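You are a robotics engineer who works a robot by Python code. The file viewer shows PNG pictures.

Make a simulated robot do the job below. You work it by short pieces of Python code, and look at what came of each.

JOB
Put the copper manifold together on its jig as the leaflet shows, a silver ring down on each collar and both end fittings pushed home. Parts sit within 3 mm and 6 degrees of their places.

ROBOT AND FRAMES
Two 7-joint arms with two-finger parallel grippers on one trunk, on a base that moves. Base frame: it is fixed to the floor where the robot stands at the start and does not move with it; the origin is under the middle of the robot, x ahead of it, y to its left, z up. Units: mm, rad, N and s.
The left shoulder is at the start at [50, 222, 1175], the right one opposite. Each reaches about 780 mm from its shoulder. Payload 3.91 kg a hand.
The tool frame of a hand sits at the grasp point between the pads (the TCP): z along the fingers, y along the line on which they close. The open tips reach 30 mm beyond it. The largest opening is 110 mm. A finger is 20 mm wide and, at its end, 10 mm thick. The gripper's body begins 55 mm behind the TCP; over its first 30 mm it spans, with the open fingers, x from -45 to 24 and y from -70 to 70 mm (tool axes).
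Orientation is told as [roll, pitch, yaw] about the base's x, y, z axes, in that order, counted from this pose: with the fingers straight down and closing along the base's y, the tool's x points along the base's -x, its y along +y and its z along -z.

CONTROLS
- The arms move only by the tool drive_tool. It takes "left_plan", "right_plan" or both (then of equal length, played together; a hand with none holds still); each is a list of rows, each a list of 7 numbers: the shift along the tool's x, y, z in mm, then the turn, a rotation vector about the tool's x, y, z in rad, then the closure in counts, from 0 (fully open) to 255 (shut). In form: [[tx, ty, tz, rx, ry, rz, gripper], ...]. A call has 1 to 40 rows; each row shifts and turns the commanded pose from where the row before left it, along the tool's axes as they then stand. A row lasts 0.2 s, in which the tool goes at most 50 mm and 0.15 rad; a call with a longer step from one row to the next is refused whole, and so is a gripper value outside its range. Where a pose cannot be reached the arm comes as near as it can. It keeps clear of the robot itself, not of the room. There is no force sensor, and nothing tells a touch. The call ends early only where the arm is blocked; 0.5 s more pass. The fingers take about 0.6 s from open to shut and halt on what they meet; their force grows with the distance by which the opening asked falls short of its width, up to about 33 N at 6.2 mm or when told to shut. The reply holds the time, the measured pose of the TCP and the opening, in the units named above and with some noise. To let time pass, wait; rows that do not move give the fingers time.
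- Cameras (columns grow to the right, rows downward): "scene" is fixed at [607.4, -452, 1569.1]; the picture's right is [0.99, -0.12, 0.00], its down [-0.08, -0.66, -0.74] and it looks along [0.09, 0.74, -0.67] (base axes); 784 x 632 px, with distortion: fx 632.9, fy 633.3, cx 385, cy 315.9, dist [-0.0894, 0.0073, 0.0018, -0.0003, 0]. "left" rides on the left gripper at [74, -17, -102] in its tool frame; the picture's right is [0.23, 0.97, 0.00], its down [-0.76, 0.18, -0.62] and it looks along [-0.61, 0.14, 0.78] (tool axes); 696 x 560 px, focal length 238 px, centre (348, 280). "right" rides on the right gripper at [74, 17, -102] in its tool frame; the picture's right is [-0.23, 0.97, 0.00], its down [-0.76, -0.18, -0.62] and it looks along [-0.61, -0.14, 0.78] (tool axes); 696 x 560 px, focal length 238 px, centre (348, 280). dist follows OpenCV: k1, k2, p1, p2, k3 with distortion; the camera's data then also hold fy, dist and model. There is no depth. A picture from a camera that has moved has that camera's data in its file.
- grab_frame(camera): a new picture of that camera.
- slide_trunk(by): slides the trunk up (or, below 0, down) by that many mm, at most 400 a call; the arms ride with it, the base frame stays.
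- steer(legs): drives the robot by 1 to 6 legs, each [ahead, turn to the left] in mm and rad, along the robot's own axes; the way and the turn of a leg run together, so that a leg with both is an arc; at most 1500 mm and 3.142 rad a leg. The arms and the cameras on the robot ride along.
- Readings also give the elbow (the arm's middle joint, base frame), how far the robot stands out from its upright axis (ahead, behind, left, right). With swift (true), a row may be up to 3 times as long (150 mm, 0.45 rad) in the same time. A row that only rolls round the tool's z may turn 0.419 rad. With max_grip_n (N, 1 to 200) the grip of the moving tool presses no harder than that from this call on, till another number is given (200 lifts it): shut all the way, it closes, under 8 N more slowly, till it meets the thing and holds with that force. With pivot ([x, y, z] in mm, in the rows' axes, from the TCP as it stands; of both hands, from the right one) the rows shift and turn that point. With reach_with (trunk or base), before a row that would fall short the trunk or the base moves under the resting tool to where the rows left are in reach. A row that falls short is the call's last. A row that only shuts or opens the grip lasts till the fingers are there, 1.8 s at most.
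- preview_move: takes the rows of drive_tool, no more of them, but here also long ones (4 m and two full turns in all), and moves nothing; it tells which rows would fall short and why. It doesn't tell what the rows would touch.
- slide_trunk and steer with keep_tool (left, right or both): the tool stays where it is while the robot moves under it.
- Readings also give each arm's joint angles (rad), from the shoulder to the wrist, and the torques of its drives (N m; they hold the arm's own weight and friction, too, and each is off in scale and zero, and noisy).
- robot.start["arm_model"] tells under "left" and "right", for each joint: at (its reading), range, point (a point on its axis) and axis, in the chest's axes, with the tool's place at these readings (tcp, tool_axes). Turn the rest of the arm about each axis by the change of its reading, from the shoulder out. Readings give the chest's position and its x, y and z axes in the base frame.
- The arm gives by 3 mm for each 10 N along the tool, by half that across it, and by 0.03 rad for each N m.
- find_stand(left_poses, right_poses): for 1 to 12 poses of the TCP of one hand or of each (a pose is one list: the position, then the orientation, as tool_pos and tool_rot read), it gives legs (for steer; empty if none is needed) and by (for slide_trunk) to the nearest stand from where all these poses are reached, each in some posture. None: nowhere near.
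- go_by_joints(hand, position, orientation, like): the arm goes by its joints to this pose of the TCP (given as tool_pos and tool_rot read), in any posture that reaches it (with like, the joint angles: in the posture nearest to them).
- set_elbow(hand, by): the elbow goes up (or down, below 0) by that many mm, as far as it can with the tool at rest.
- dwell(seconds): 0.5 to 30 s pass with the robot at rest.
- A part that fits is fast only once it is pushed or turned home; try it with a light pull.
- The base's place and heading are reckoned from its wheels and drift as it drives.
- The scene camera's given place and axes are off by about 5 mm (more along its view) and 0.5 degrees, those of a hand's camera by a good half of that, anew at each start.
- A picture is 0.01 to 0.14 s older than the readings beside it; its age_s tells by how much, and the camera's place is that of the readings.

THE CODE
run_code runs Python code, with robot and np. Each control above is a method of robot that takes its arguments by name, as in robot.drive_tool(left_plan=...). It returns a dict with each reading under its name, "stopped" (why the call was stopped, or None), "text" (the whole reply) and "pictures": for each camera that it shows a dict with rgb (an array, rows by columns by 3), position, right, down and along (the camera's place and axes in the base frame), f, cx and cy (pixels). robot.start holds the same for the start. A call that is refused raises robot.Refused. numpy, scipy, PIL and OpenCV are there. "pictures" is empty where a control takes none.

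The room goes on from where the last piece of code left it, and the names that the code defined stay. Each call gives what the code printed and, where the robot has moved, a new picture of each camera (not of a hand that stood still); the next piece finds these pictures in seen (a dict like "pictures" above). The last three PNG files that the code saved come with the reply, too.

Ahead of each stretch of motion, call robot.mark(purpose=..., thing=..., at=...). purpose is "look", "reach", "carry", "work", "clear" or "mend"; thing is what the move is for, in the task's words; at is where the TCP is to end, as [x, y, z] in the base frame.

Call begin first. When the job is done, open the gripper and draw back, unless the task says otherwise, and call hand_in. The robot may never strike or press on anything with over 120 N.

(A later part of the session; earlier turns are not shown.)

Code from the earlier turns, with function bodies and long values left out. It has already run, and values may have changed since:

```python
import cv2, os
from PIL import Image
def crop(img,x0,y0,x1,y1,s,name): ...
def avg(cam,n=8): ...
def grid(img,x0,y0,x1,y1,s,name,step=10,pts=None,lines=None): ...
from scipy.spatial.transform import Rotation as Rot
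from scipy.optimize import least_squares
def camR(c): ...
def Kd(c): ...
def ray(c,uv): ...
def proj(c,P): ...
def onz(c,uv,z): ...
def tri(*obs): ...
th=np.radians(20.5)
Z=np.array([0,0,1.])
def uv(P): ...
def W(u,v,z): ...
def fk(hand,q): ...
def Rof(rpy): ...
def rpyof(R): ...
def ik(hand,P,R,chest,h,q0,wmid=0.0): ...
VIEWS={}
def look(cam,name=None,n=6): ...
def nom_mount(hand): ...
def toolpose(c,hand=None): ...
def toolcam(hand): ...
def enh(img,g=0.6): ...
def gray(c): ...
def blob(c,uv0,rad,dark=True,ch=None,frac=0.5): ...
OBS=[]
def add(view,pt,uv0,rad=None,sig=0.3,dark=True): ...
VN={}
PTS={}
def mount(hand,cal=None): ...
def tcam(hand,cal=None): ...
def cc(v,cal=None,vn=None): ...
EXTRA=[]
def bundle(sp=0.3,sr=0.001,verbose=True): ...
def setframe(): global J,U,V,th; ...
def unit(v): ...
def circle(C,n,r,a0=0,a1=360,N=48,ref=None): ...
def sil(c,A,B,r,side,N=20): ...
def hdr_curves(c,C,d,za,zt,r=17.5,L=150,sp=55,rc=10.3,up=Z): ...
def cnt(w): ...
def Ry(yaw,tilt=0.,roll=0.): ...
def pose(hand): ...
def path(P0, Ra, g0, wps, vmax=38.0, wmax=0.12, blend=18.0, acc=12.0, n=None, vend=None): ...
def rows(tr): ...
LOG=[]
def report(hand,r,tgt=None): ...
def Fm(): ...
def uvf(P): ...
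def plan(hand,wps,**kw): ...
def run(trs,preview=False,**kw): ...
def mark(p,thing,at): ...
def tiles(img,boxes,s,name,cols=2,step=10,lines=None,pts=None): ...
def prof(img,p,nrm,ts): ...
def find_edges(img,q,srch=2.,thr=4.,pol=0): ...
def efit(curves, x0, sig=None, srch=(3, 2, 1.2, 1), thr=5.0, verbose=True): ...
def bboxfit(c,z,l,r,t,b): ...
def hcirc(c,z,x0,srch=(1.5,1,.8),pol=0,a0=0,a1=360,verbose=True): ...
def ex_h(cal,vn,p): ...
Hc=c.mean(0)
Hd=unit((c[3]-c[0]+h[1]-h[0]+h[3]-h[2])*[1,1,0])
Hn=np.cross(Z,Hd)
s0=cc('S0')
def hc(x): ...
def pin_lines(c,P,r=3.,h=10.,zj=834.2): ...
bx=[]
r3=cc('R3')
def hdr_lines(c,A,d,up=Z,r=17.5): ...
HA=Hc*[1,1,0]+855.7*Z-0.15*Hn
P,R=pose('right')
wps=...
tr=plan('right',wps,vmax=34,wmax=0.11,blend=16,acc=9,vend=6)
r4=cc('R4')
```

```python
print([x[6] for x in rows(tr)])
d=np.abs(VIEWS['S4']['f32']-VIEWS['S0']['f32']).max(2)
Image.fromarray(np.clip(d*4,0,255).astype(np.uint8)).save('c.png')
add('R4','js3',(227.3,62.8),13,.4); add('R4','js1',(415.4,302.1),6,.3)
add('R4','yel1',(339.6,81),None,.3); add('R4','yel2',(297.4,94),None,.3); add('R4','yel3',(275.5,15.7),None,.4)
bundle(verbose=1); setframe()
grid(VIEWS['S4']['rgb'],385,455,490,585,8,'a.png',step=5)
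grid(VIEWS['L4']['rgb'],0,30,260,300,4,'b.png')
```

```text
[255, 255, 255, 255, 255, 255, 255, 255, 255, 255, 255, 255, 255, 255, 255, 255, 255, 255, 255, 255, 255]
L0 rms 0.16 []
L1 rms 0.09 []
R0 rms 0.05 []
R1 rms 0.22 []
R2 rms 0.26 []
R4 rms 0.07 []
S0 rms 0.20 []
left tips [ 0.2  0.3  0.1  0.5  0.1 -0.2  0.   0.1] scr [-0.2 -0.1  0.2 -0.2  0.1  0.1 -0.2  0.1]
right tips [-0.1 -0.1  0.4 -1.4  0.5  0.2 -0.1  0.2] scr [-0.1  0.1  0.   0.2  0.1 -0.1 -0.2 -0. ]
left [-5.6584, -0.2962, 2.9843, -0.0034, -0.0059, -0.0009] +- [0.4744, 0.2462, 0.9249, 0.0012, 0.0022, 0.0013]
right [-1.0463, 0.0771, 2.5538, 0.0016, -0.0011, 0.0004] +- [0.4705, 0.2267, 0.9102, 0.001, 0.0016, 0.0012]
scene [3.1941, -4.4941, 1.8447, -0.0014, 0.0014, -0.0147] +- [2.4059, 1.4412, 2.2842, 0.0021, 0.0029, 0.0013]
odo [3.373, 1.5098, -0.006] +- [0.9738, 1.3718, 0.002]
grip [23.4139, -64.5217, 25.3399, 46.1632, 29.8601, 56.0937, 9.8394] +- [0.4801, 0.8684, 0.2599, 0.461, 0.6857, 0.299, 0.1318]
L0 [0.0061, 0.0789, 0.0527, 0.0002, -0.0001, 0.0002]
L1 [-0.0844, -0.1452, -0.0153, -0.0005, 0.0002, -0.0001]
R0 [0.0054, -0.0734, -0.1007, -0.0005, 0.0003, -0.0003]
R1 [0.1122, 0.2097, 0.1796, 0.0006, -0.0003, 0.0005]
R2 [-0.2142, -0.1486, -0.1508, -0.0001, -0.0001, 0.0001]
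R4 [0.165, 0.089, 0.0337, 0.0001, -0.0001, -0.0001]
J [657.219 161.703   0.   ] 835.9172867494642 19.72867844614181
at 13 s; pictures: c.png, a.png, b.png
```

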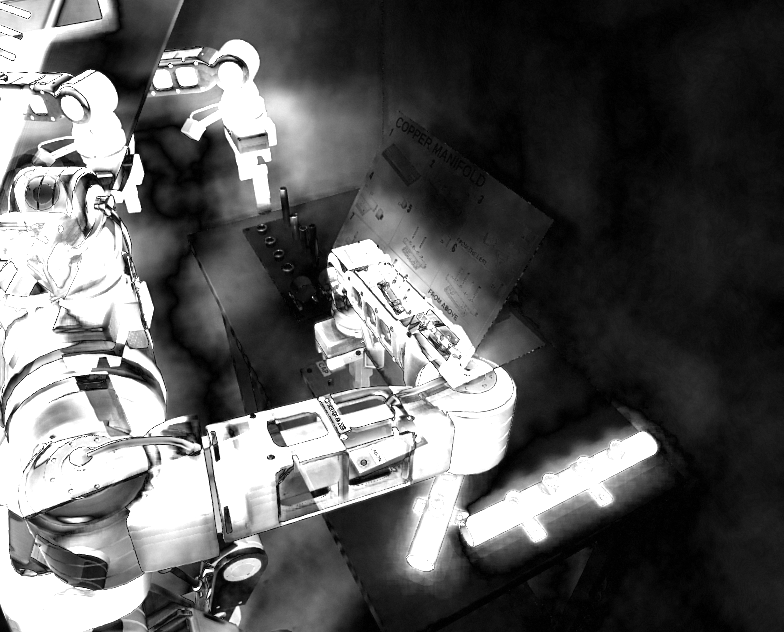

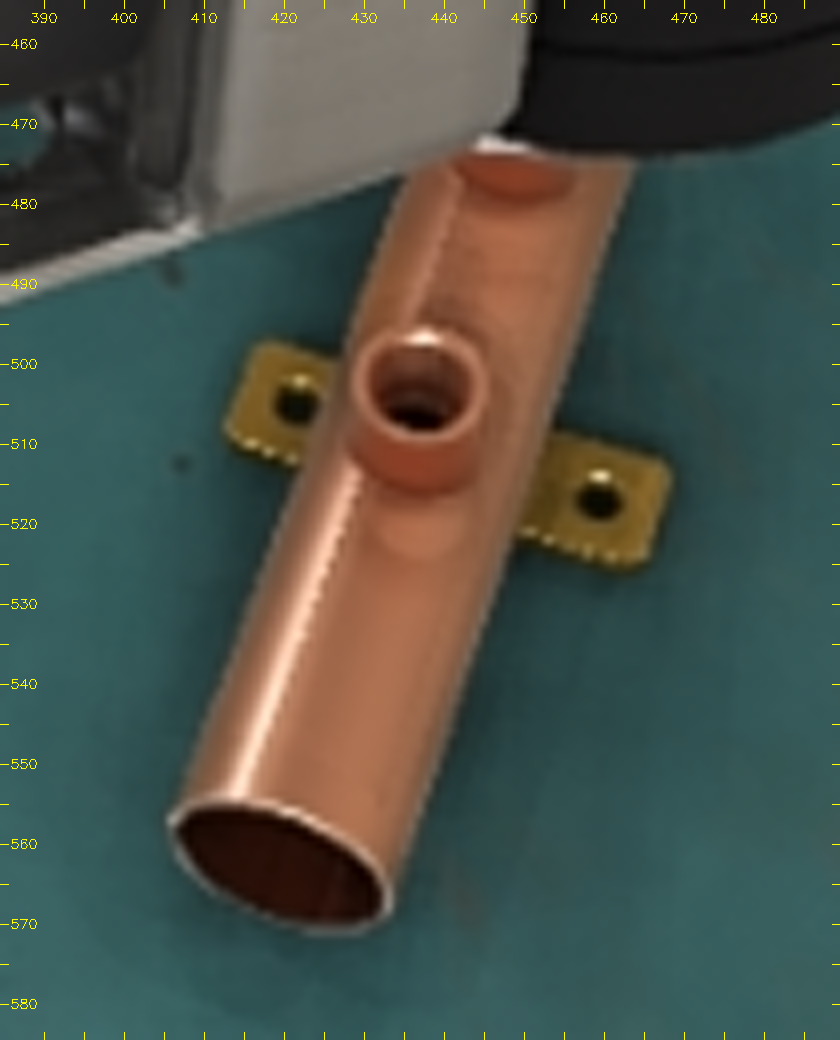

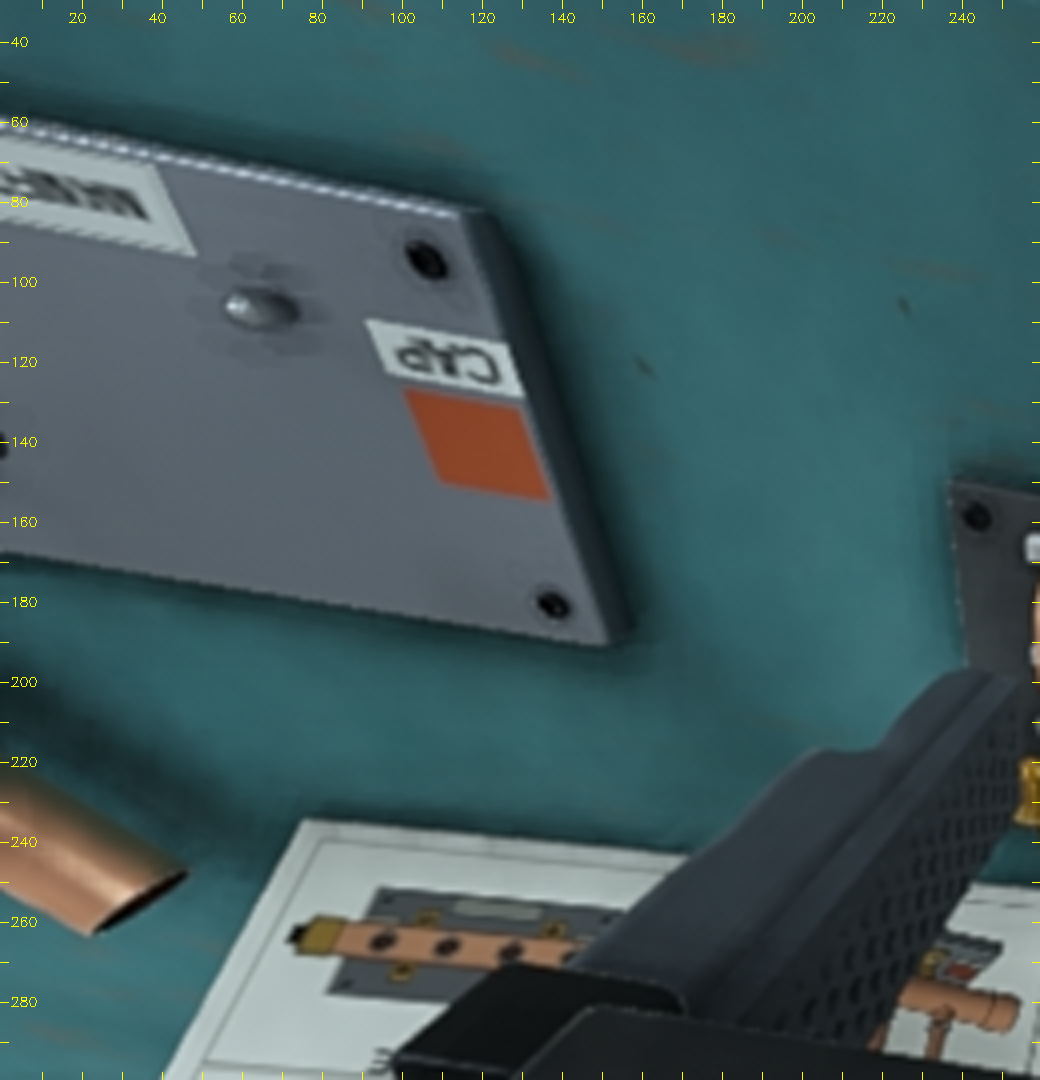

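```python
s0=cc('S0'); s4=cc('S4'); r4=cc('R4'); l4=cc('L4')
zh=np.mean([PTS[k][2] for k in ('hA+','hB+','hA-','hB-')]); zc=PTS['hc1'][2]; print(zh,zc,PTS['sp2'],PTS['yel1'])
a=onz(s4,blob(s4,(421.7,505),3.5),zh); b=onz(s4,blob(s4,(459.2,516.8),4),zh); c1=onz(s4,(436.7,502.7),zc); e=onz(r4,blob(r4,(156.5,50.5),11),zh)
print(uvf(a),uvf(b),uvf(c1),uvf(e),np.linalg.norm(a-b))
za=zc-32.3
n_=onz(s4,(419.7,562.7),za); f_=onz(l4,(34,255.5),za); print(uvf(n_),uvf(f_),np.linalg.norm(n_-f_))
def hc(x):
    A=np.array([x[0],x[1],x[2]]); d=np.array([np.cos(x[3]),np.sin(x[3]),0]); L=x[4]
    out=[(s4,sil(s4,A-140*d,A-20*d,17.5,s,40)) for s in (1,-1)]+[(s4,circle(A-L*d,d,17.5,100,260))]
    out+=[(s4,circle(A-84*d+32.3*Z,Z,10.3))]
    out+=[(l4,sil(l4,A+115*d,A+145*d,17.5,s,20)) for s in (1,-1)]+[(r4,sil(r4,A+100*d,A+145*d,17.5,s,20)) for s in (1,-1)]
    out+=[(r4,circle(A+L*d,d,17.5,-60,60)),(l4,circle(A+L*d,d,17.5,-80,80))]
    return out
m=(n_+f_)/2; xh=efit(hc,[m[0],m[1],za,np.arctan2(*(f_-n_)[1::-1]),149])
HA=xh[:3].copy(); hy=xh[3]; Hd=np.array([np.cos(hy),np.sin(hy),0]); Hn=np.cross(Z,Hd); print(uvf(HA),np.degrees(hy-th))
tiles(None,[(385,455,490,585,s4['rgb'],hdr_lines(s4,HA,Hd)),(0,170,105,300,l4['rgb'],hdr_lines(l4,HA,Hd))],6,'a.png')
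grid(r4['rgb'],0,0,220,230,4,'b.png',lines=hdr_lines(r4,HA,Hd))
for s,p in (('foot A+',HA-56*Hd+37*Hn),('foot B+',HA+56*Hd+37*Hn),('finger',HA+45*Hn)): print(s,uvf(p))
```

```text
824.4636302639823 889.0451237054442 [587.767 280.698 821.137] [672.369  84.283 835.348]
[  -1.48 -188.12  824.46] [  33.49 -226.83  824.46] [  -5.01 -226.36  889.05] [  81.04 -112.57  824.46] 52.175829880647285
[ -52.79 -270.68  856.75] [169.56 -70.59 856.75] 299.12304046249267
efit [769.206, 22.356, 855.838, 1.082, 149.247] n 304 mad 0.14
[  58.37 -168.97  855.84] 42.25504624983152
foot A+ [  -7.95 -179.24  855.84]
foot B+ [  74.94 -103.93  855.84]
finger [  28.12 -135.66  855.84]
at 13 s; pictures: a.png, b.png
```

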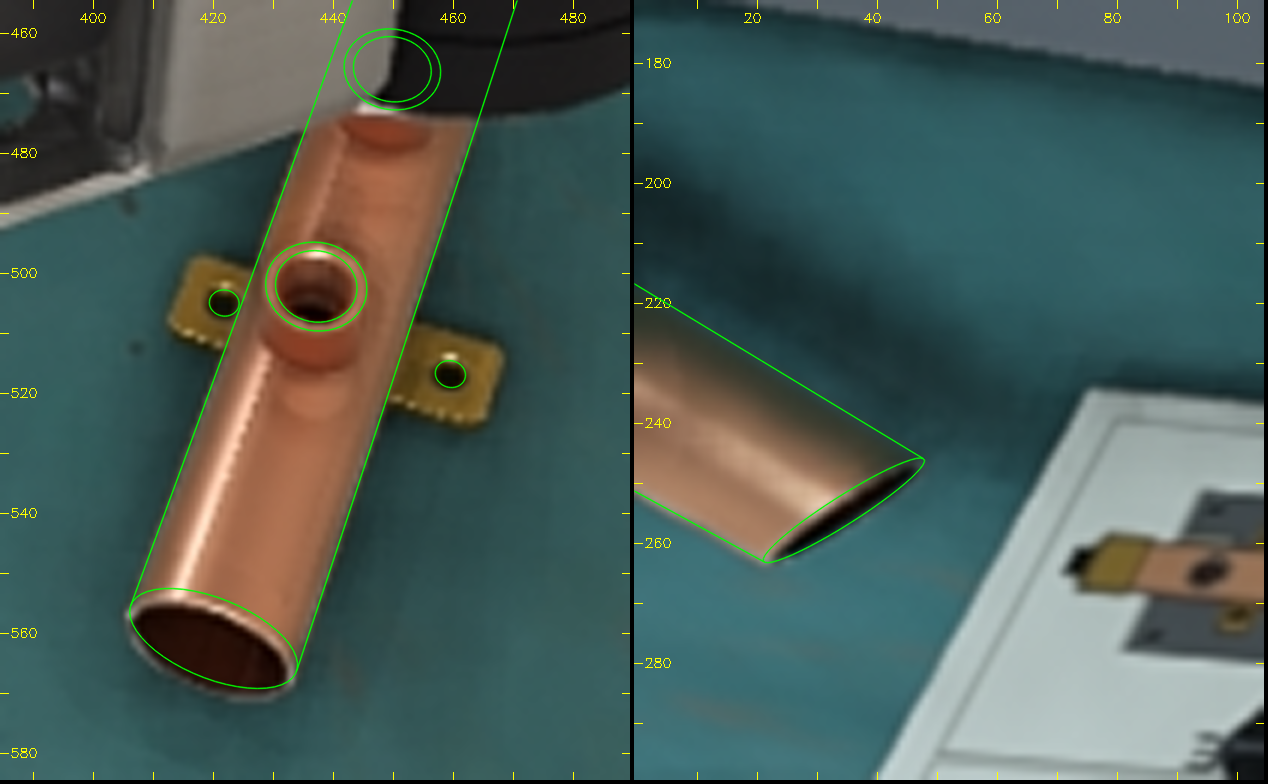

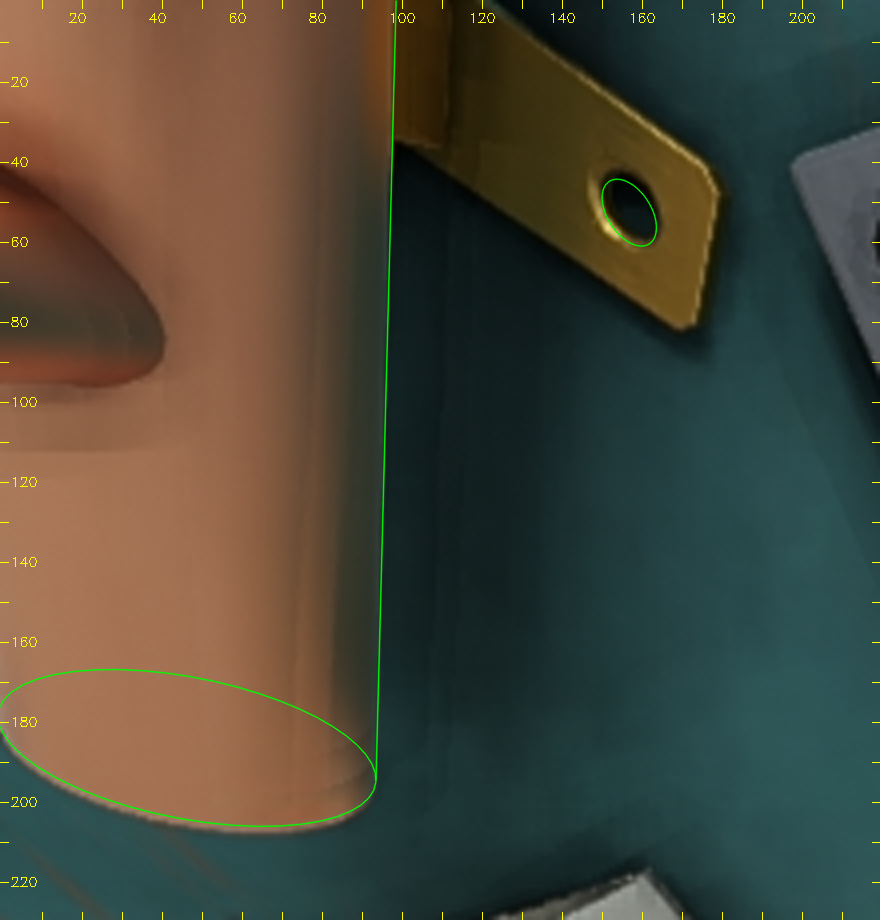

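```python
Pg=HA*[1,1,0]+859*Z
P,R=pose('right')
wps=[(W(8,-30,945),Ry(th+np.radians(82)),cnt(30)),(Pg+86*Z,Ry(hy),cnt(62)),(Pg+45*Z,None,cnt(62)),(Pg,None,cnt(52))]
tr=plan('right',wps,vmax=36,blend=14,acc=11,vend=7)
for t in tr: print(uv(t[0]),round(np.degrees(rpyof(t[1])[2]-th)),round(110*(1-t[2]/255)))
tr+=[(Pg,Ry(hy),255)]
mark('mend','header (copper manifold body)',Pg)
r=run({'right':tr},max_grip_n=200)
look('right','R5',8)
r5=cc('R5')
grid(VIEWS['R5']['rgb'],190,0,460,340,4,'b.png',lines=hdr_lines(r5,HA+0.6*Z,Hd))
```

```text
[  1.2  -1.  902.3] 90 0
[  2.   -4.3 907.2] 89 3
[  4.1 -13.  920. ] 87 12
[  8.1 -28.8 939.2] 82 28
[ 15.7 -51.2 945. ] 76 35
[ 23.9 -73.9 945. ] 69 40
[ 32.2 -96.7 945. ] 63 45
[  40.4 -119.4  945. ] 56 51
[  48.7 -142.2  945. ] 50 56
[  56.8 -164.7  940.3] 43 62
[  58.4 -169.   912.2] 42 62
[  58.4 -169.   889.5] 42 59
[  58.4 -169.   873.1] 42 55
[  58.4 -169.   862.9] 42 53
[  58.4 -169.   859. ] 42 52
15 rows; stopped: None clock 16.6
right uvz [  55.91 -168.78  860.07] rpy-th [-0.05  0.03 42.39] w 33.4 elbow [ -76.3 -415.5 1124.5] q [ 1.38  0.55 -1.75  1.72  1.36 -1.33  0.41] err(uvz) [-2.46  0.19  1.07] rot [-0.06 -0.01  0.14] tq [12.19, 0.63, 4.28, 1.15, 0.37, 0.22, -0.06]
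at 17 s; pictures: scene, right, b.png
```

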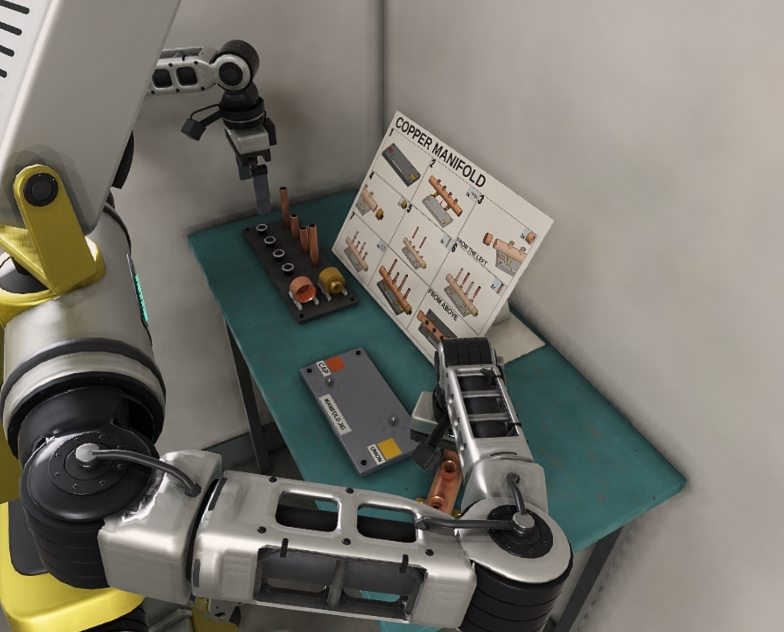

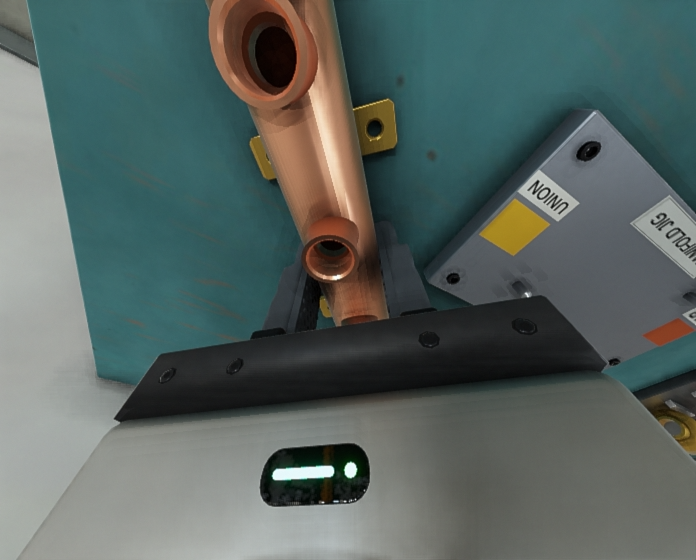

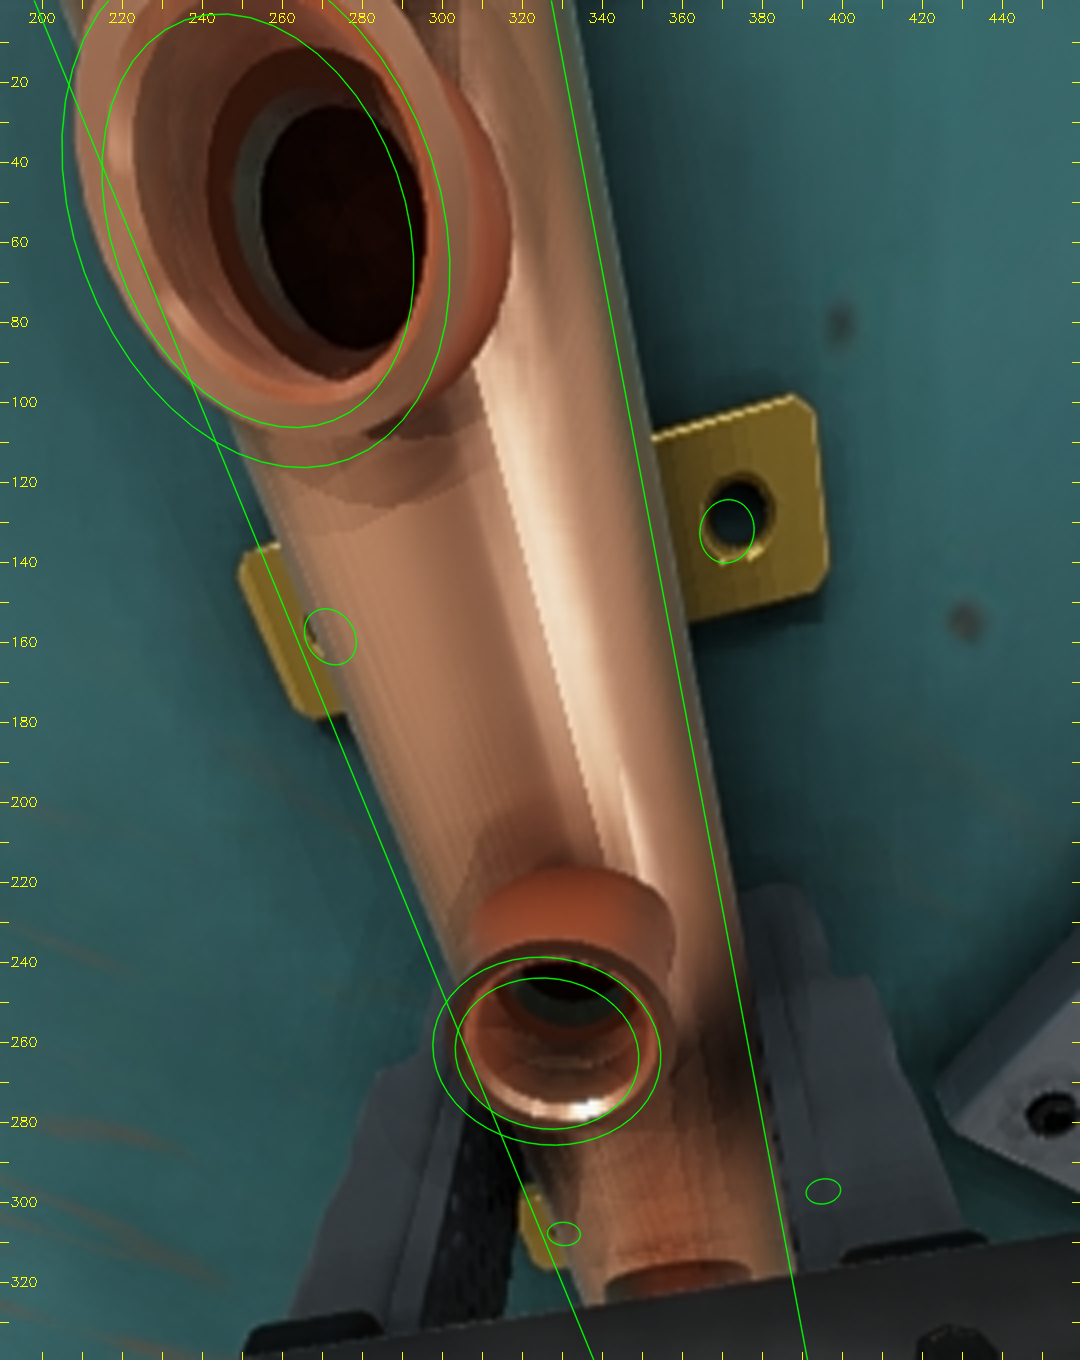

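```python
for h,P,R,tp,tr_ in LOG: print(h,(np.array(tp)-P).round(2),(np.array(tr_)-rpyof(R)).round(4))
print(r['text'])
grid(VIEWS['R5']['rgb'],415,100,696,380,4,'b.png',pts=proj(r5,[PTS[k] for k in ('js1','js2','js3','js4','yel1','yel2','yel3','yel4','red1','red2','red3','red4')]))
```

```text
right [ 1.38  0.93 -1.27] [0.001 0.001 0.001]
right [ 1.52  0.44 -1.57] [ 0.001  0.    -0.001]
right [ 0.2   0.98 -1.74] [ 0.    -0.002 -0.001]
right [ 1.18  0.3  -0.97] [-0.    -0.001 -0.001]
clock: 16.6
left_tool_pos: [518.1, 489.6, 1045.3]
left_tool_rot: [0.001, -0.001, 0.285]
left_gripper_width: 110.0
left_joint angles: [0.56, 1.695, -0.419, 2.082, 1.733, -1.646, 0.459]
left_joint torques: [6.71, 5.28, 4.46, -0.83, -0.06, -0.03, 0.01]
left_elbow: [234.8, 519.6, 1212.6]
right_tool_pos: [768.0, 22.0, 859.1]
right_tool_rot: [-0.001, 0.0, 1.083]
right_gripper_width: 33.4
right_joint angles: [1.382, 0.55, -1.747, 1.719, 1.365, -1.328, 0.41]
right_joint torques: [12.19, 0.63, 4.28, 1.15, 0.37, 0.22, -0.06]
right_elbow: [725.7, -255.2, 1124.5]
right joints allow a turn about the tool's z of: [2.618, -3.316]
trunk travel left (down, up): [-417.0, 65.0]
robot x, y, heading: [329.3, 7.4, 0.278]
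stands out: [483.0, 293.0, 582.0, 425.0]
chest position: [328.5, 5.8, 1175.6]
chest axes: [[0.9601, 0.2797, 0.0], [-0.2797, 0.9601, 0.0], [0.0, 0.0, 1.0]]
at 17 s; pictures: b.png
```

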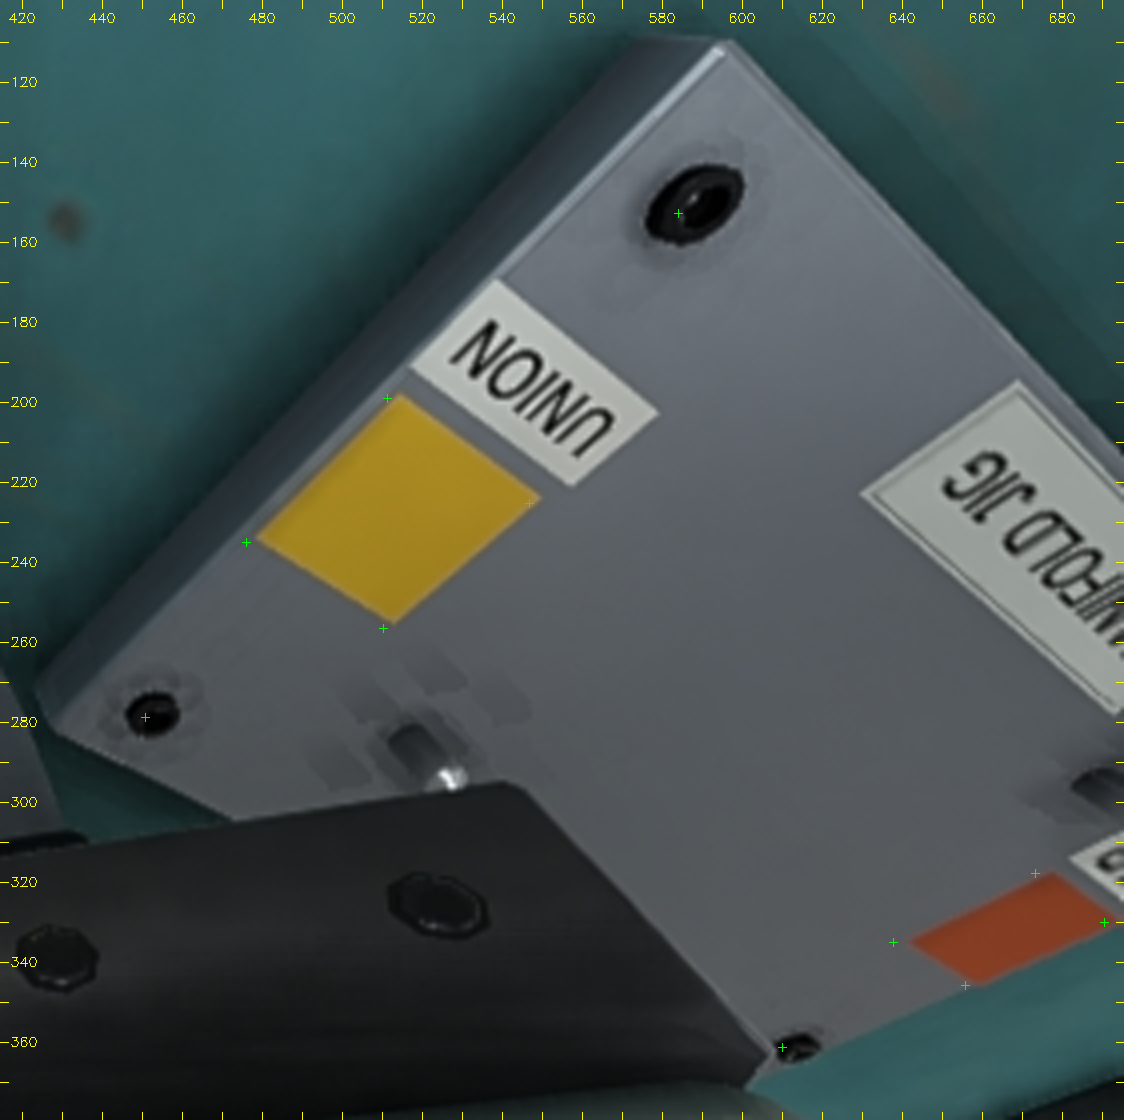

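```python
for n in ('L1','L4'): print(n,VIEWS[n]['position'],VIEWS[n]['along'].round(4),VIEWS[n]['right'].round(4),toolpose(VIEWS[n])[0],rpyof(toolpose(VIEWS[n])[1]).round(4))
c=robot.grab_frame(camera='left')['pictures']['left']; print('now',c['position'],toolpose(c,'left')[0],rpyof(toolpose(c,'left')[1]).round(4))
print('r pictures',list(r['pictures'].keys()))
for k,c in r['pictures'].items():
    if k!='scene': print(k,c['position'],toolpose(c,k)[0])
print('seen',seen['right']['position'],VIEWS['R5']['position'])
add('R5','js4',(588.3,150.7),15,.4); add('R5','js3',(452.7,278),9,.3)
for k,p in dict(yel1=(549.9,223.7),yel2=(513,255.5),yel3=(478,233.8),yel4=(514.5,197.5),red4=(677.8,317.4),red3=(642,335)).items(): add('R5',k,p,None,.35)
def pnp(name,verbose=True,sp=2.,sr=0.003):
    ob=[o for o in OBS if o[0]==name and o[1] in PTS]
    def f(x): return np.r_[((proj(cc(name,None,{name:x}),[PTS[o[1]] for o in ob])-[o[2] for o in ob])/np.array([o[3] for o in ob])[:,None]).ravel(),x/[sp,sp,sp,sr,sr,sr]]
    s=least_squares(f,np.zeros(6)); VN[name]=s.x
    if verbose: print(name,'pnp',s.x.round(4).tolist(),'res',s.fun[:-6].round(1))
pnp('R5')
```

```text
L1 [ 452.6  449.8 1148. ] [ 0.543  0.306 -0.782] [-0.49   0.872  0.001] [ 518.595  486.993 1045.654] [ 0.001 -0.001  0.283]
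L4 [ 452.6  449.7 1148. ] [ 0.543  0.306 -0.782] [-0.49   0.872  0.001] [ 518.529  486.877 1045.606] [0.001 0.    0.283]
now [ 452.7  449.7 1148. ] [ 518.616  486.869 1045.595] [0.001 0.    0.283]
r pictures []
seen [717.1 -35.3 962.5] [717.1 -35.3 962.5]
R5 pnp [1.0638, 0.2856, -0.4276, -0.0021, -0.0015, -0.0028] res [-0.1 -1.   0.2 -0.   0.3  0.6 -0.1  0.4  1.2  0.3 -0.9 -0.1  0.3  0.3 -1.  -0.3]
at 17 s; pictures: none, as the robot has not moved
```

```python
for n,l in zip(('R2','R3','R4','R5'),LOG): VIEWS[n]['rd']=(np.array(l[3]),Rof(l[4]))
VIEWS['R1']['rd']=(np.array([713.9,129.6,1113.0]),Rof([0,-.001,.284])); VIEWS['L1']['rd']=(np.array([518.1,489.65,1045.35]),Rof([.001,-.001,.285]))
for n,h in (('R0','right'),('L0','left')): VIEWS[n]['rd']=(np.array(robot.start[h+'_tool_pos']),Rof(robot.start[h+'_tool_rot']))
P,R=pose('right')
mark('carry','header (copper manifold body)',W(0,0,874))
tr=plan('right',[(P+24*Z,R)],vmax=14,acc=6)
r=run({'right':tr})
look('right','R6',6)
a=VIEWS['R5']['rgb'];b=VIEWS['R6']['rgb']
tiles(None,[(190,0,430,340,a),(190,0,430,340,b)],3,'a.png')
print(blob(VIEWS['R5'],(374,127),11),blob(VIEWS['R6'],(374,127),11))
```

```text
4 rows; stopped: None clock 17.8
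right uvz [  58.22 -169.43  883.84] rpy-th [-0.24  0.03 42.39] w 33.6 elbow [ -74.7 -416.4 1134.1] q [ 1.42  0.56 -1.72  1.74  1.4  -1.37  0.41] err(uvz) [ 2.31 -0.65 -0.23] rot [-0.13 -0.13  0.  ] tq [14.02, 0.82, 5.25, 1.89, 0.31, 0.19, -0.07]
[374.217 127.14 ] [374.193 127.177]
at 18 s; pictures: scene, right, a.png
```

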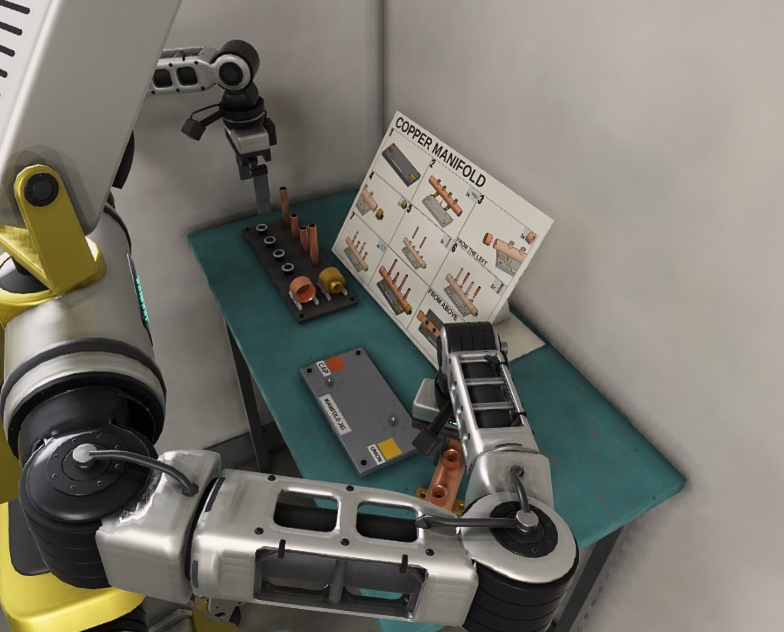

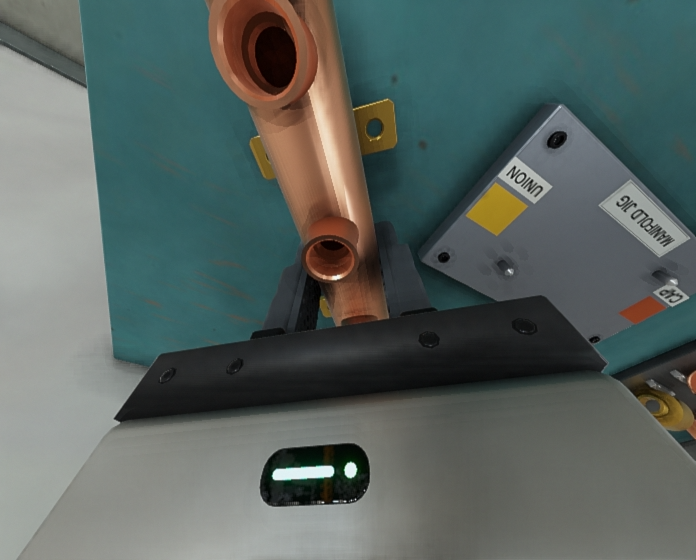

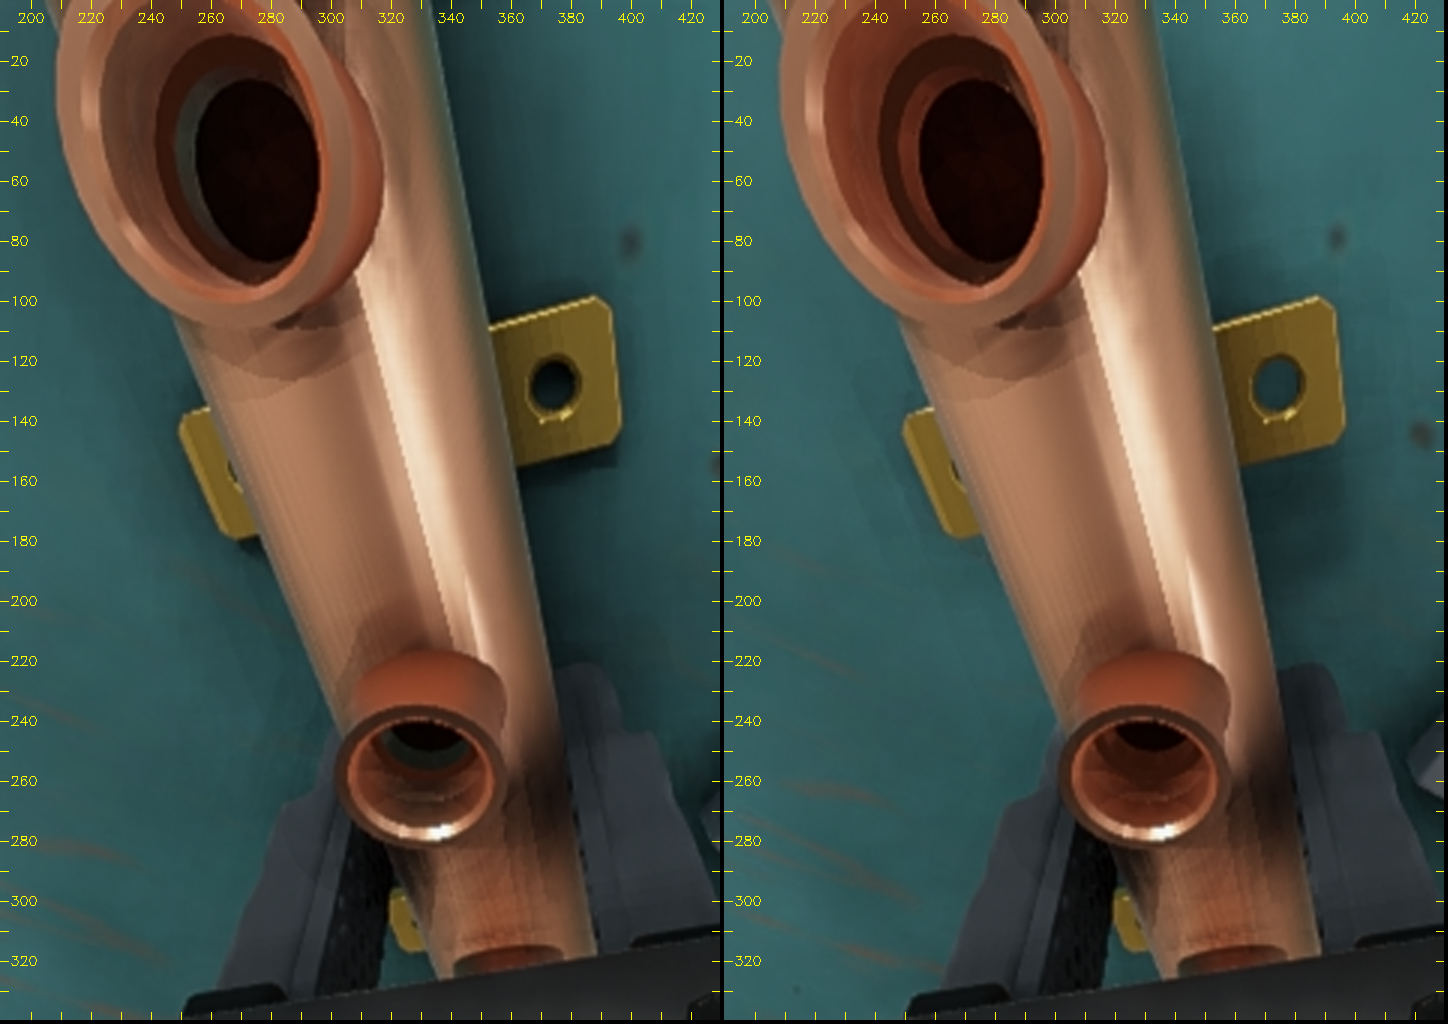

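```python
VIEWS['R6']['rd']=(np.array(r['right_tool_pos']),Rof(r['right_tool_rot']))
def quad(view,names,x0=None,edges=(0,1,2,3)):
    # refine a quadrilateral's corners in the picture by its edges
    c=cc(view); q=proj(c,[PTS[n] for n in names]) if x0 is None else np.array(x0,float)
    for sr in (4,2,1):
        Ls={}
        for i in edges:
            a,b=q[i],q[(i+1)%4]; pts=a+np.outer(np.linspace(.15,.85,24),b-a)
            ch=c['f32'][...,[0]]-c['f32'][...,[2]]
            e,nr,ok,gm=find_edges(ch,pts,sr,6.); ok&=gm>0.5*np.median(gm)
            l=cv2.fitLine(e[ok].astype(np.float32),cv2.DIST_HUBER,0,.01,.01).ravel(); Ls[i]=np.cross([l[2],l[3],1],[l[2]+l[0],l[3]+l[1],1])
        good=[]
        for i in range(4):
            if i in Ls and (i-1)%4 in Ls: x=np.cross(Ls[i],Ls[(i-1)%4]); q[i]=x[:2]/x[2]; good.append(i)
    for i in good: add(view,names[i],q[i],None,.2)
    return q
YEL=['yel1','yel2','yel3','yel4']; RED=['red1','red2','red3','red4']
for v in ('S0','R1','R5','R6'): print(v,quad(v,YEL).round(1).tolist())
for v in ('S0','R1','L1','R6'): print(v,quad(v,RED).round(1).tolist())
print(quad('R4',YEL,edges=(0,1,2,3)))
OBS[:]=[o for o in OBS if not(o[0]=='R4' and o[1]=='yel4')]
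add('R6','js4',(556.5,140),13,.4); add('R6','js3',(443.5,257.5),8,.3)
def ex_j(cal,vn,p):
    j=np.array([p['js%d'%i] for i in (1,2,3,4)]); y=np.array([p[k] for k in YEL]); rr=np.array([p[k] for k in RED])
    return np.r_[(j[0]+j[2]-j[1]-j[3])[:2]/.1,(y[0]+y[2]-y[1]-y[3])[:2]/.1,(rr[0]+rr[2]-rr[1]-rr[3])[:2]/.1,(j[0]-j[1])@(j[0]-j[3])/196/.1]
EXTRA[:]=[ex_h,ex_j]
bundle(sp=1.0,sr=0.002,verbose=1); setframe()
for n in ('R1','R2','R4','R5','R6','L1'):
    c=cc(n); print(n,'vis',uvf(c['P']),np.degrees(rpyof(c['R'])).round(2),'cam',uvf(c['_tp'][0]),np.degrees(rpyof(c['_tp'][1])).round(2),'read',uvf(c['rd'][0]),np.degrees(rpyof(c['rd'][1])).round(2))
```

```text
S0 [[376.7, 443.6], [391.5, 437.3], [401.6, 452.7], [386.4, 459.2]]
R1 [[316.0, 120.4], [322.5, 140.3], [302.2, 147.3], [295.1, 128.0]]
R5 [[549.8, 223.9], [513.0, 255.4], [478.4, 234.0], [514.5, 198.0]]
R6 [[527.7, 205.8], [496.4, 235.4], [465.0, 215.1], [495.2, 182.0]]
S0 [[324.3, 359.8], [338.0, 354.9], [345.6, 367.2], [332.0, 371.9]]
R1 [[463.5, 65.9], [463.6, 90.3], [438.6, 99.4], [437.2, 75.6]]
L1 [[129.3, 131.5], [137.4, 154.7], [109.6, 150.0], [99.9, 126.0]]
R6 [[666.2, 307.6], [635.1, 323.8], [617.4, 312.7], [649.2, 295.2]]
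[[340.022  81.198]
 [297.918  94.041]
 [275.561  16.177]
 [324.087  -1.059]]
L0 rms 0.10 []
L1 rms 0.06 []
R0 rms 0.04 []
R1 rms 0.12 []
R2 rms 0.25 []
R4 rms 0.09 []
R5 rms 0.14 []
R6 rms 0.09 []
S0 rms 0.11 []
left tips [ 0.2  0.2  0.1  0.4  0.2 -0.3  0.1  0.1] scr [-0.2 -0.1  0.2 -0.2  0.1  0.1 -0.3  0. ]
right tips [-0.1  0.   0.4 -1.3  0.5  0.2 -0.1  0.2] scr [-0.   0.1 -0.   0.3  0.  -0.1 -0.1 -0.1]
left [-5.9413, -0.3031, 3.5275, -0.0037, -0.0063, -0.0011] +- [0.608, 0.3013, 1.2052, 0.0014, 0.0024, 0.0015]
right [-1.3901, 0.1609, 3.0707, 0.0019, -0.0008, 0.0017] +- [0.624, 0.2804, 1.1986, 0.0011, 0.0017, 0.0014]
scene [4.7384, -3.8834, 0.314, -0.001, 0.0028, -0.0141] +- [2.5411, 1.6277, 2.7877, 0.0022, 0.003, 0.0016]
odo [3.6689, 0.7099, -0.0041] +- [1.547, 1.8568, 0.0025]
grip [23.1605, -64.0338, 25.3215, 46.122, 29.8225, 55.862, 9.8053] +- [0.4914, 1.0276, 0.3187, 0.5682, 0.6911, 0.4499, 0.143]
L0 [0.1371, 0.0449, 0.2098, 0.0001, -0.0003, 0.0]
L1 [-0.509, -0.2753, 0.1645, -0.0011, 0.0003, 0.0002]
R0 [0.001, -0.0166, -0.1213, -0.0003, 0.0003, -0.0003]
R1 [0.0034, 0.4892, 0.2305, 0.0001, -0.0001, 0.002]
R2 [-0.649, -0.0599, -0.5229, 0.0001, -0.0008, 0.0007]
R4 [0.3967, -0.2217, 0.2696, 0.0004, 0.0004, 0.0002]
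R5 [0.7889, 0.0034, -0.1567, -0.0014, -0.0009, -0.002]
R6 [-0.2259, 0.1051, -0.0905, 0.0007, 0.0005, -0.0012]
J [657.244 161.709   0.   ] 835.7402667660293 19.715288986585772
R1 vis [  41.01  -49.42 1112.46] [-0.04 -0.02 16.2 ] cam [  40.85  -49.88 1112.23] [-0.04 -0.01 16.09] read [  42.5   -49.34 1113.  ] [ 0.   -0.06 16.27]
R2 vis [ 164.7  -265.85  938.95] [-0.   -0.18 18.92] cam [ 165.33 -266.01  939.47] [ 0.01 -0.13 18.88] read [ 166.94 -265.6   938.2 ] [ 0.06 -0.06 18.91]
R4 vis [  1.5   -1.29 902.61] [  0.07  -0.15 109.93] cam [  1.2   -0.95 902.34] [  0.05  -0.12 109.92] read [  1.72  -0.1  900.6 ] [  0.06  -0.23 109.84]
R5 vis [  56.67 -169.03  859.91] [-0.14  0.08 62.01] cam [  55.92 -168.76  860.07] [-0.05  0.03 62.12] read [  57.13 -168.88  859.1 ] [-0.06  0.   62.05]
R6 vis [  58.05 -169.24  883.75] [-0.19  0.   62.06] cam [  58.23 -169.42  883.84] [-0.24  0.03 62.12] read [  59.47 -168.87  880.9 ] [-0.06  0.11 62.05]
L1 vis [ -21.36  352.9  1045.82] [ 0.    0.   16.21] cam [ -20.79  352.99 1045.65] [ 0.06 -0.03 16.2 ] read [ -20.36  355.66 1045.35] [ 0.06 -0.06 16.33]
at 18 s; pictures: none, as the robot has not moved
```

```python
c=np.array([PTS['hc%d'%i] for i in (1,2,3,4)]); h=np.array([PTS[k] for k in ('hA+','hB+','hA-','hB-')]); print('spacing',np.linalg.norm(c[3]-c[0])/3,np.linalg.norm(h[1]-h[0]),np.linalg.norm(h[2]-h[0]),'z',c[0,2],h[0,2],PTS['sp2'][2],PTS['yel1'][2],PTS['ts1'][2])
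def tview(name):
    c=tcam(VIEWS[name]['cam']); c['f32']=VIEWS[name]['f32']; c['rgb']=VIEWS[name]['rgb']; return c
def hframe(x):  # header axes in tool frame: d (along), n, up
    M=Rot.from_rotvec(x[3:6]).as_matrix(); return np.array(x[:3]),M@[-1,0,0],M@[0,1,0],M@[0,0,-1]
def hand_curves(t,x):
    A,d,n,up=hframe(x); zc_,zf,ro,ri=x[6:10]
    out=[(t,sil(t,A-100*d,A-62*d,17.5,s,25)) for s in (1,)]+[(t,sil(t,A-45*d,A-12*d,17.5,s,25)) for s in (1,-1)]+[(t,sil(t,A-100*d,A-62*d,17.5,-1,25))]
    out+=[(t,circle(A-28*d+zc_*up,up,rr,N=60,ref=d)) for rr in (ro,ri)]
    out+=[(t,circle(A-84*d+zc_*up,up,rr,-110,110,N=60,ref=d)) for rr in (ro,ri)]
    F=A-56*d-zf*up; w=x[10]; l=x[11]
    out+=[(t,F+np.outer(np.linspace(22,l-3,15),n)+s*w*d) for s in (1,-1)]+[(t,F+s*l*n+np.outer(np.linspace(-w+3,w-3,15),d)) for s in (1,-1)]
    out+=[(t,F+np.outer(np.linspace(-l+3,-l+7,8),n)+s*w*d) for s in (1,-1)]
    return out
t6=tview('R6')
x0=[0.3,0,4,0,0,0,32.3,31.5,10.3,8.3,10,36]
def show(t,cs,box,s,name): return grid(t['rgb'],*box,s,name,lines=[proj(c[0],c[1]) for c in cs if c[0] is t])
xh=efit(lambda x:hand_curves(t6,x),x0,sig=[3,3,3,.02,.01,.01,1,1,.3,.3,1,1.5],srch=(5,3,2,1.2,1))
show(t6,hand_curves(t6,xh),(190,0,430,340),4,'a.png');
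```

```text
spacing 55.74124727522343 111.51346347365832 51.88934825862432 z 888.7217800175235 824.2651245888264 820.8461306316175 835.0688640125387 831.3453413258102
efit [-0.549, 0.072, 3.973, -0.002, -0.004, -0.0, 33.128, 31.605, 10.349, 8.358, 10.077, 36.022] n 370 mad 0.15
at 18 s; pictures: a.png
```

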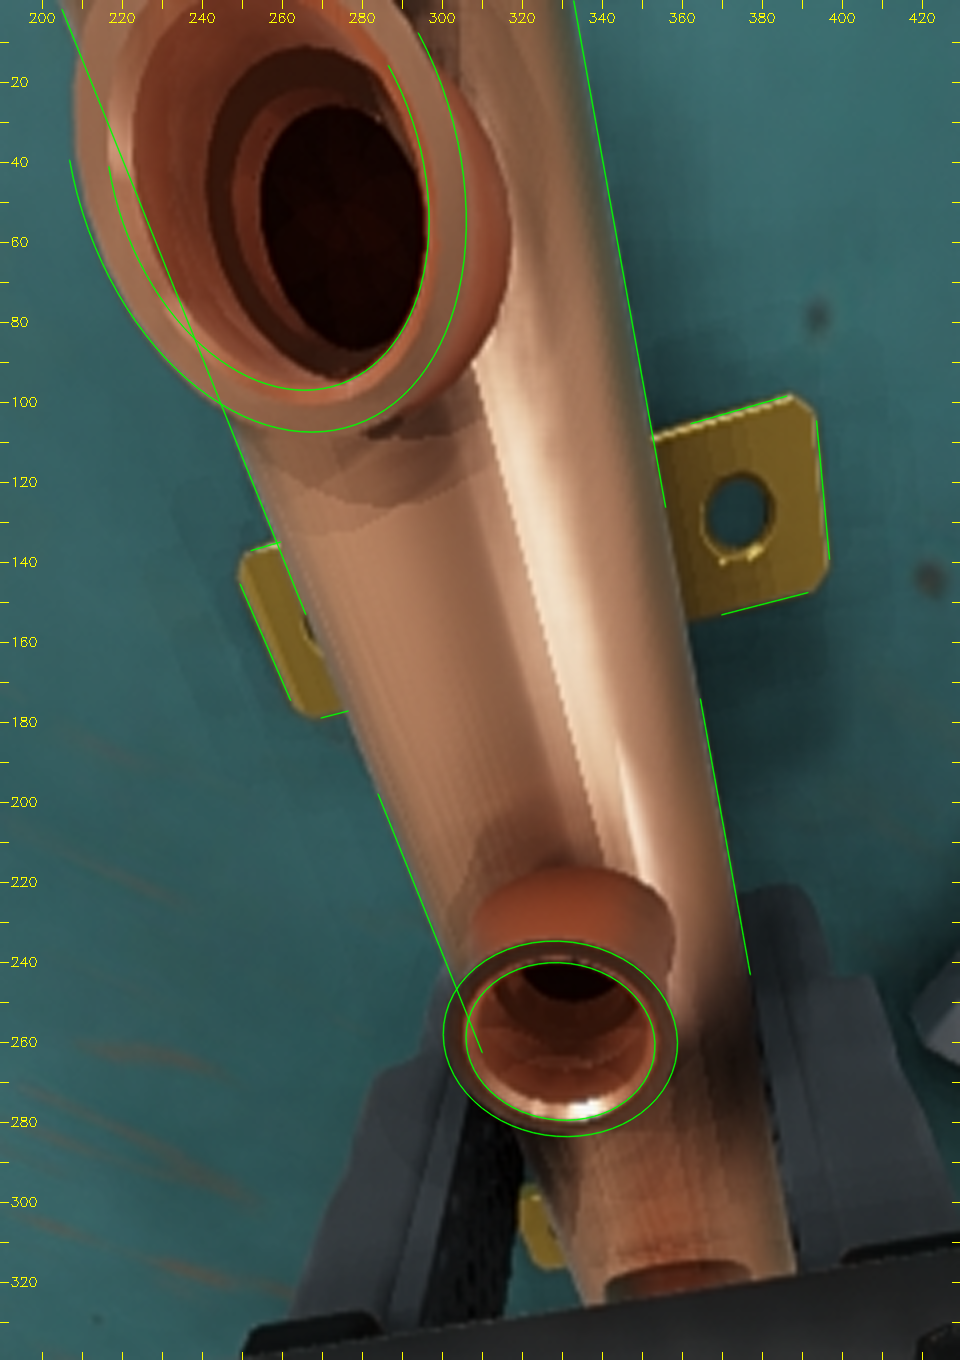

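```python
XH=xh.copy()
P,R=pose('right')
wps=[(P+32*Z,R),(W(12,-40,916),Ry(th+np.radians(80))),(W(0,-0.55,912),Ry(th+np.pi/2)),(W(0,-0.55,895),None)]
tr=plan('right',wps,vmax=28,wmax=0.1,blend=11,acc=8,vend=5)
for t in tr[::2]:
    d=-t[1][:,0]; print(uv(t[0]),uv(t[0]+150*d),round(np.degrees(rpyof(t[1])[2]-th)))
mark('carry','header (copper manifold body)',W(0,0,874))
r=run({'right':tr})
def lk(hand,name,n=6):
    look(hand,name,n); VIEWS[name]['rd']=(np.array(r[hand+'_tool_pos']),Rof(r[hand+'_tool_rot'])); return cc(name)
r7=lk('right','R7'); look('scene','S7',6); look('left','L7',6)
grid(VIEWS['R7']['rgb'],170,0,490,340,4,'b.png',pts=proj(r7,[PTS[k] for k in ('js1','js2','js3','js4','yel1','yel2','yel3','yel4')]+[W(26,-56,835),W(26,-56,849),W(-26,56,835),W(-26,56,849)]));
```

```text
[  58.2 -169.4  883.8] [169.  -68.3 883.8] 42
[  58.1 -169.1  901.2] [168.7 -67.7 901.1] 43
[  48.  -140.8  915.9] [143.  -24.7 915.8] 51
[  34.1 -101.8  915.9] [104.4  30.6 915.8] 62
[ 20.2 -62.9 916. ] [ 63.1  80.8 915.9] 73
[  7.8 -26.2 914.6] [ 24.8 122.8 914.6] 83
[  0.7  -2.8 905.8] [  2.1 147.2 905.8] 89
[  0.   -0.5 895. ] [  0.  149.5 895. ] 90
14 rows; stopped: None clock 20.9
right uvz [ -0.55  -0.45 895.75] rpy-th [ 0.13 -0.07 90.07] w 33.6 elbow [ -30.8 -283.6 1133. ] q [ 1.44  0.08 -1.74  1.65  1.43 -1.41 -0.04] err(uvz) [-0.55  0.1   0.75] rot [0.06 0.13 0.07] tq [12.53, -0.83, 5.16, 1.12, 0.32, 0.1, -0.01]
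at 21 s; pictures: scene, right, b.png
```

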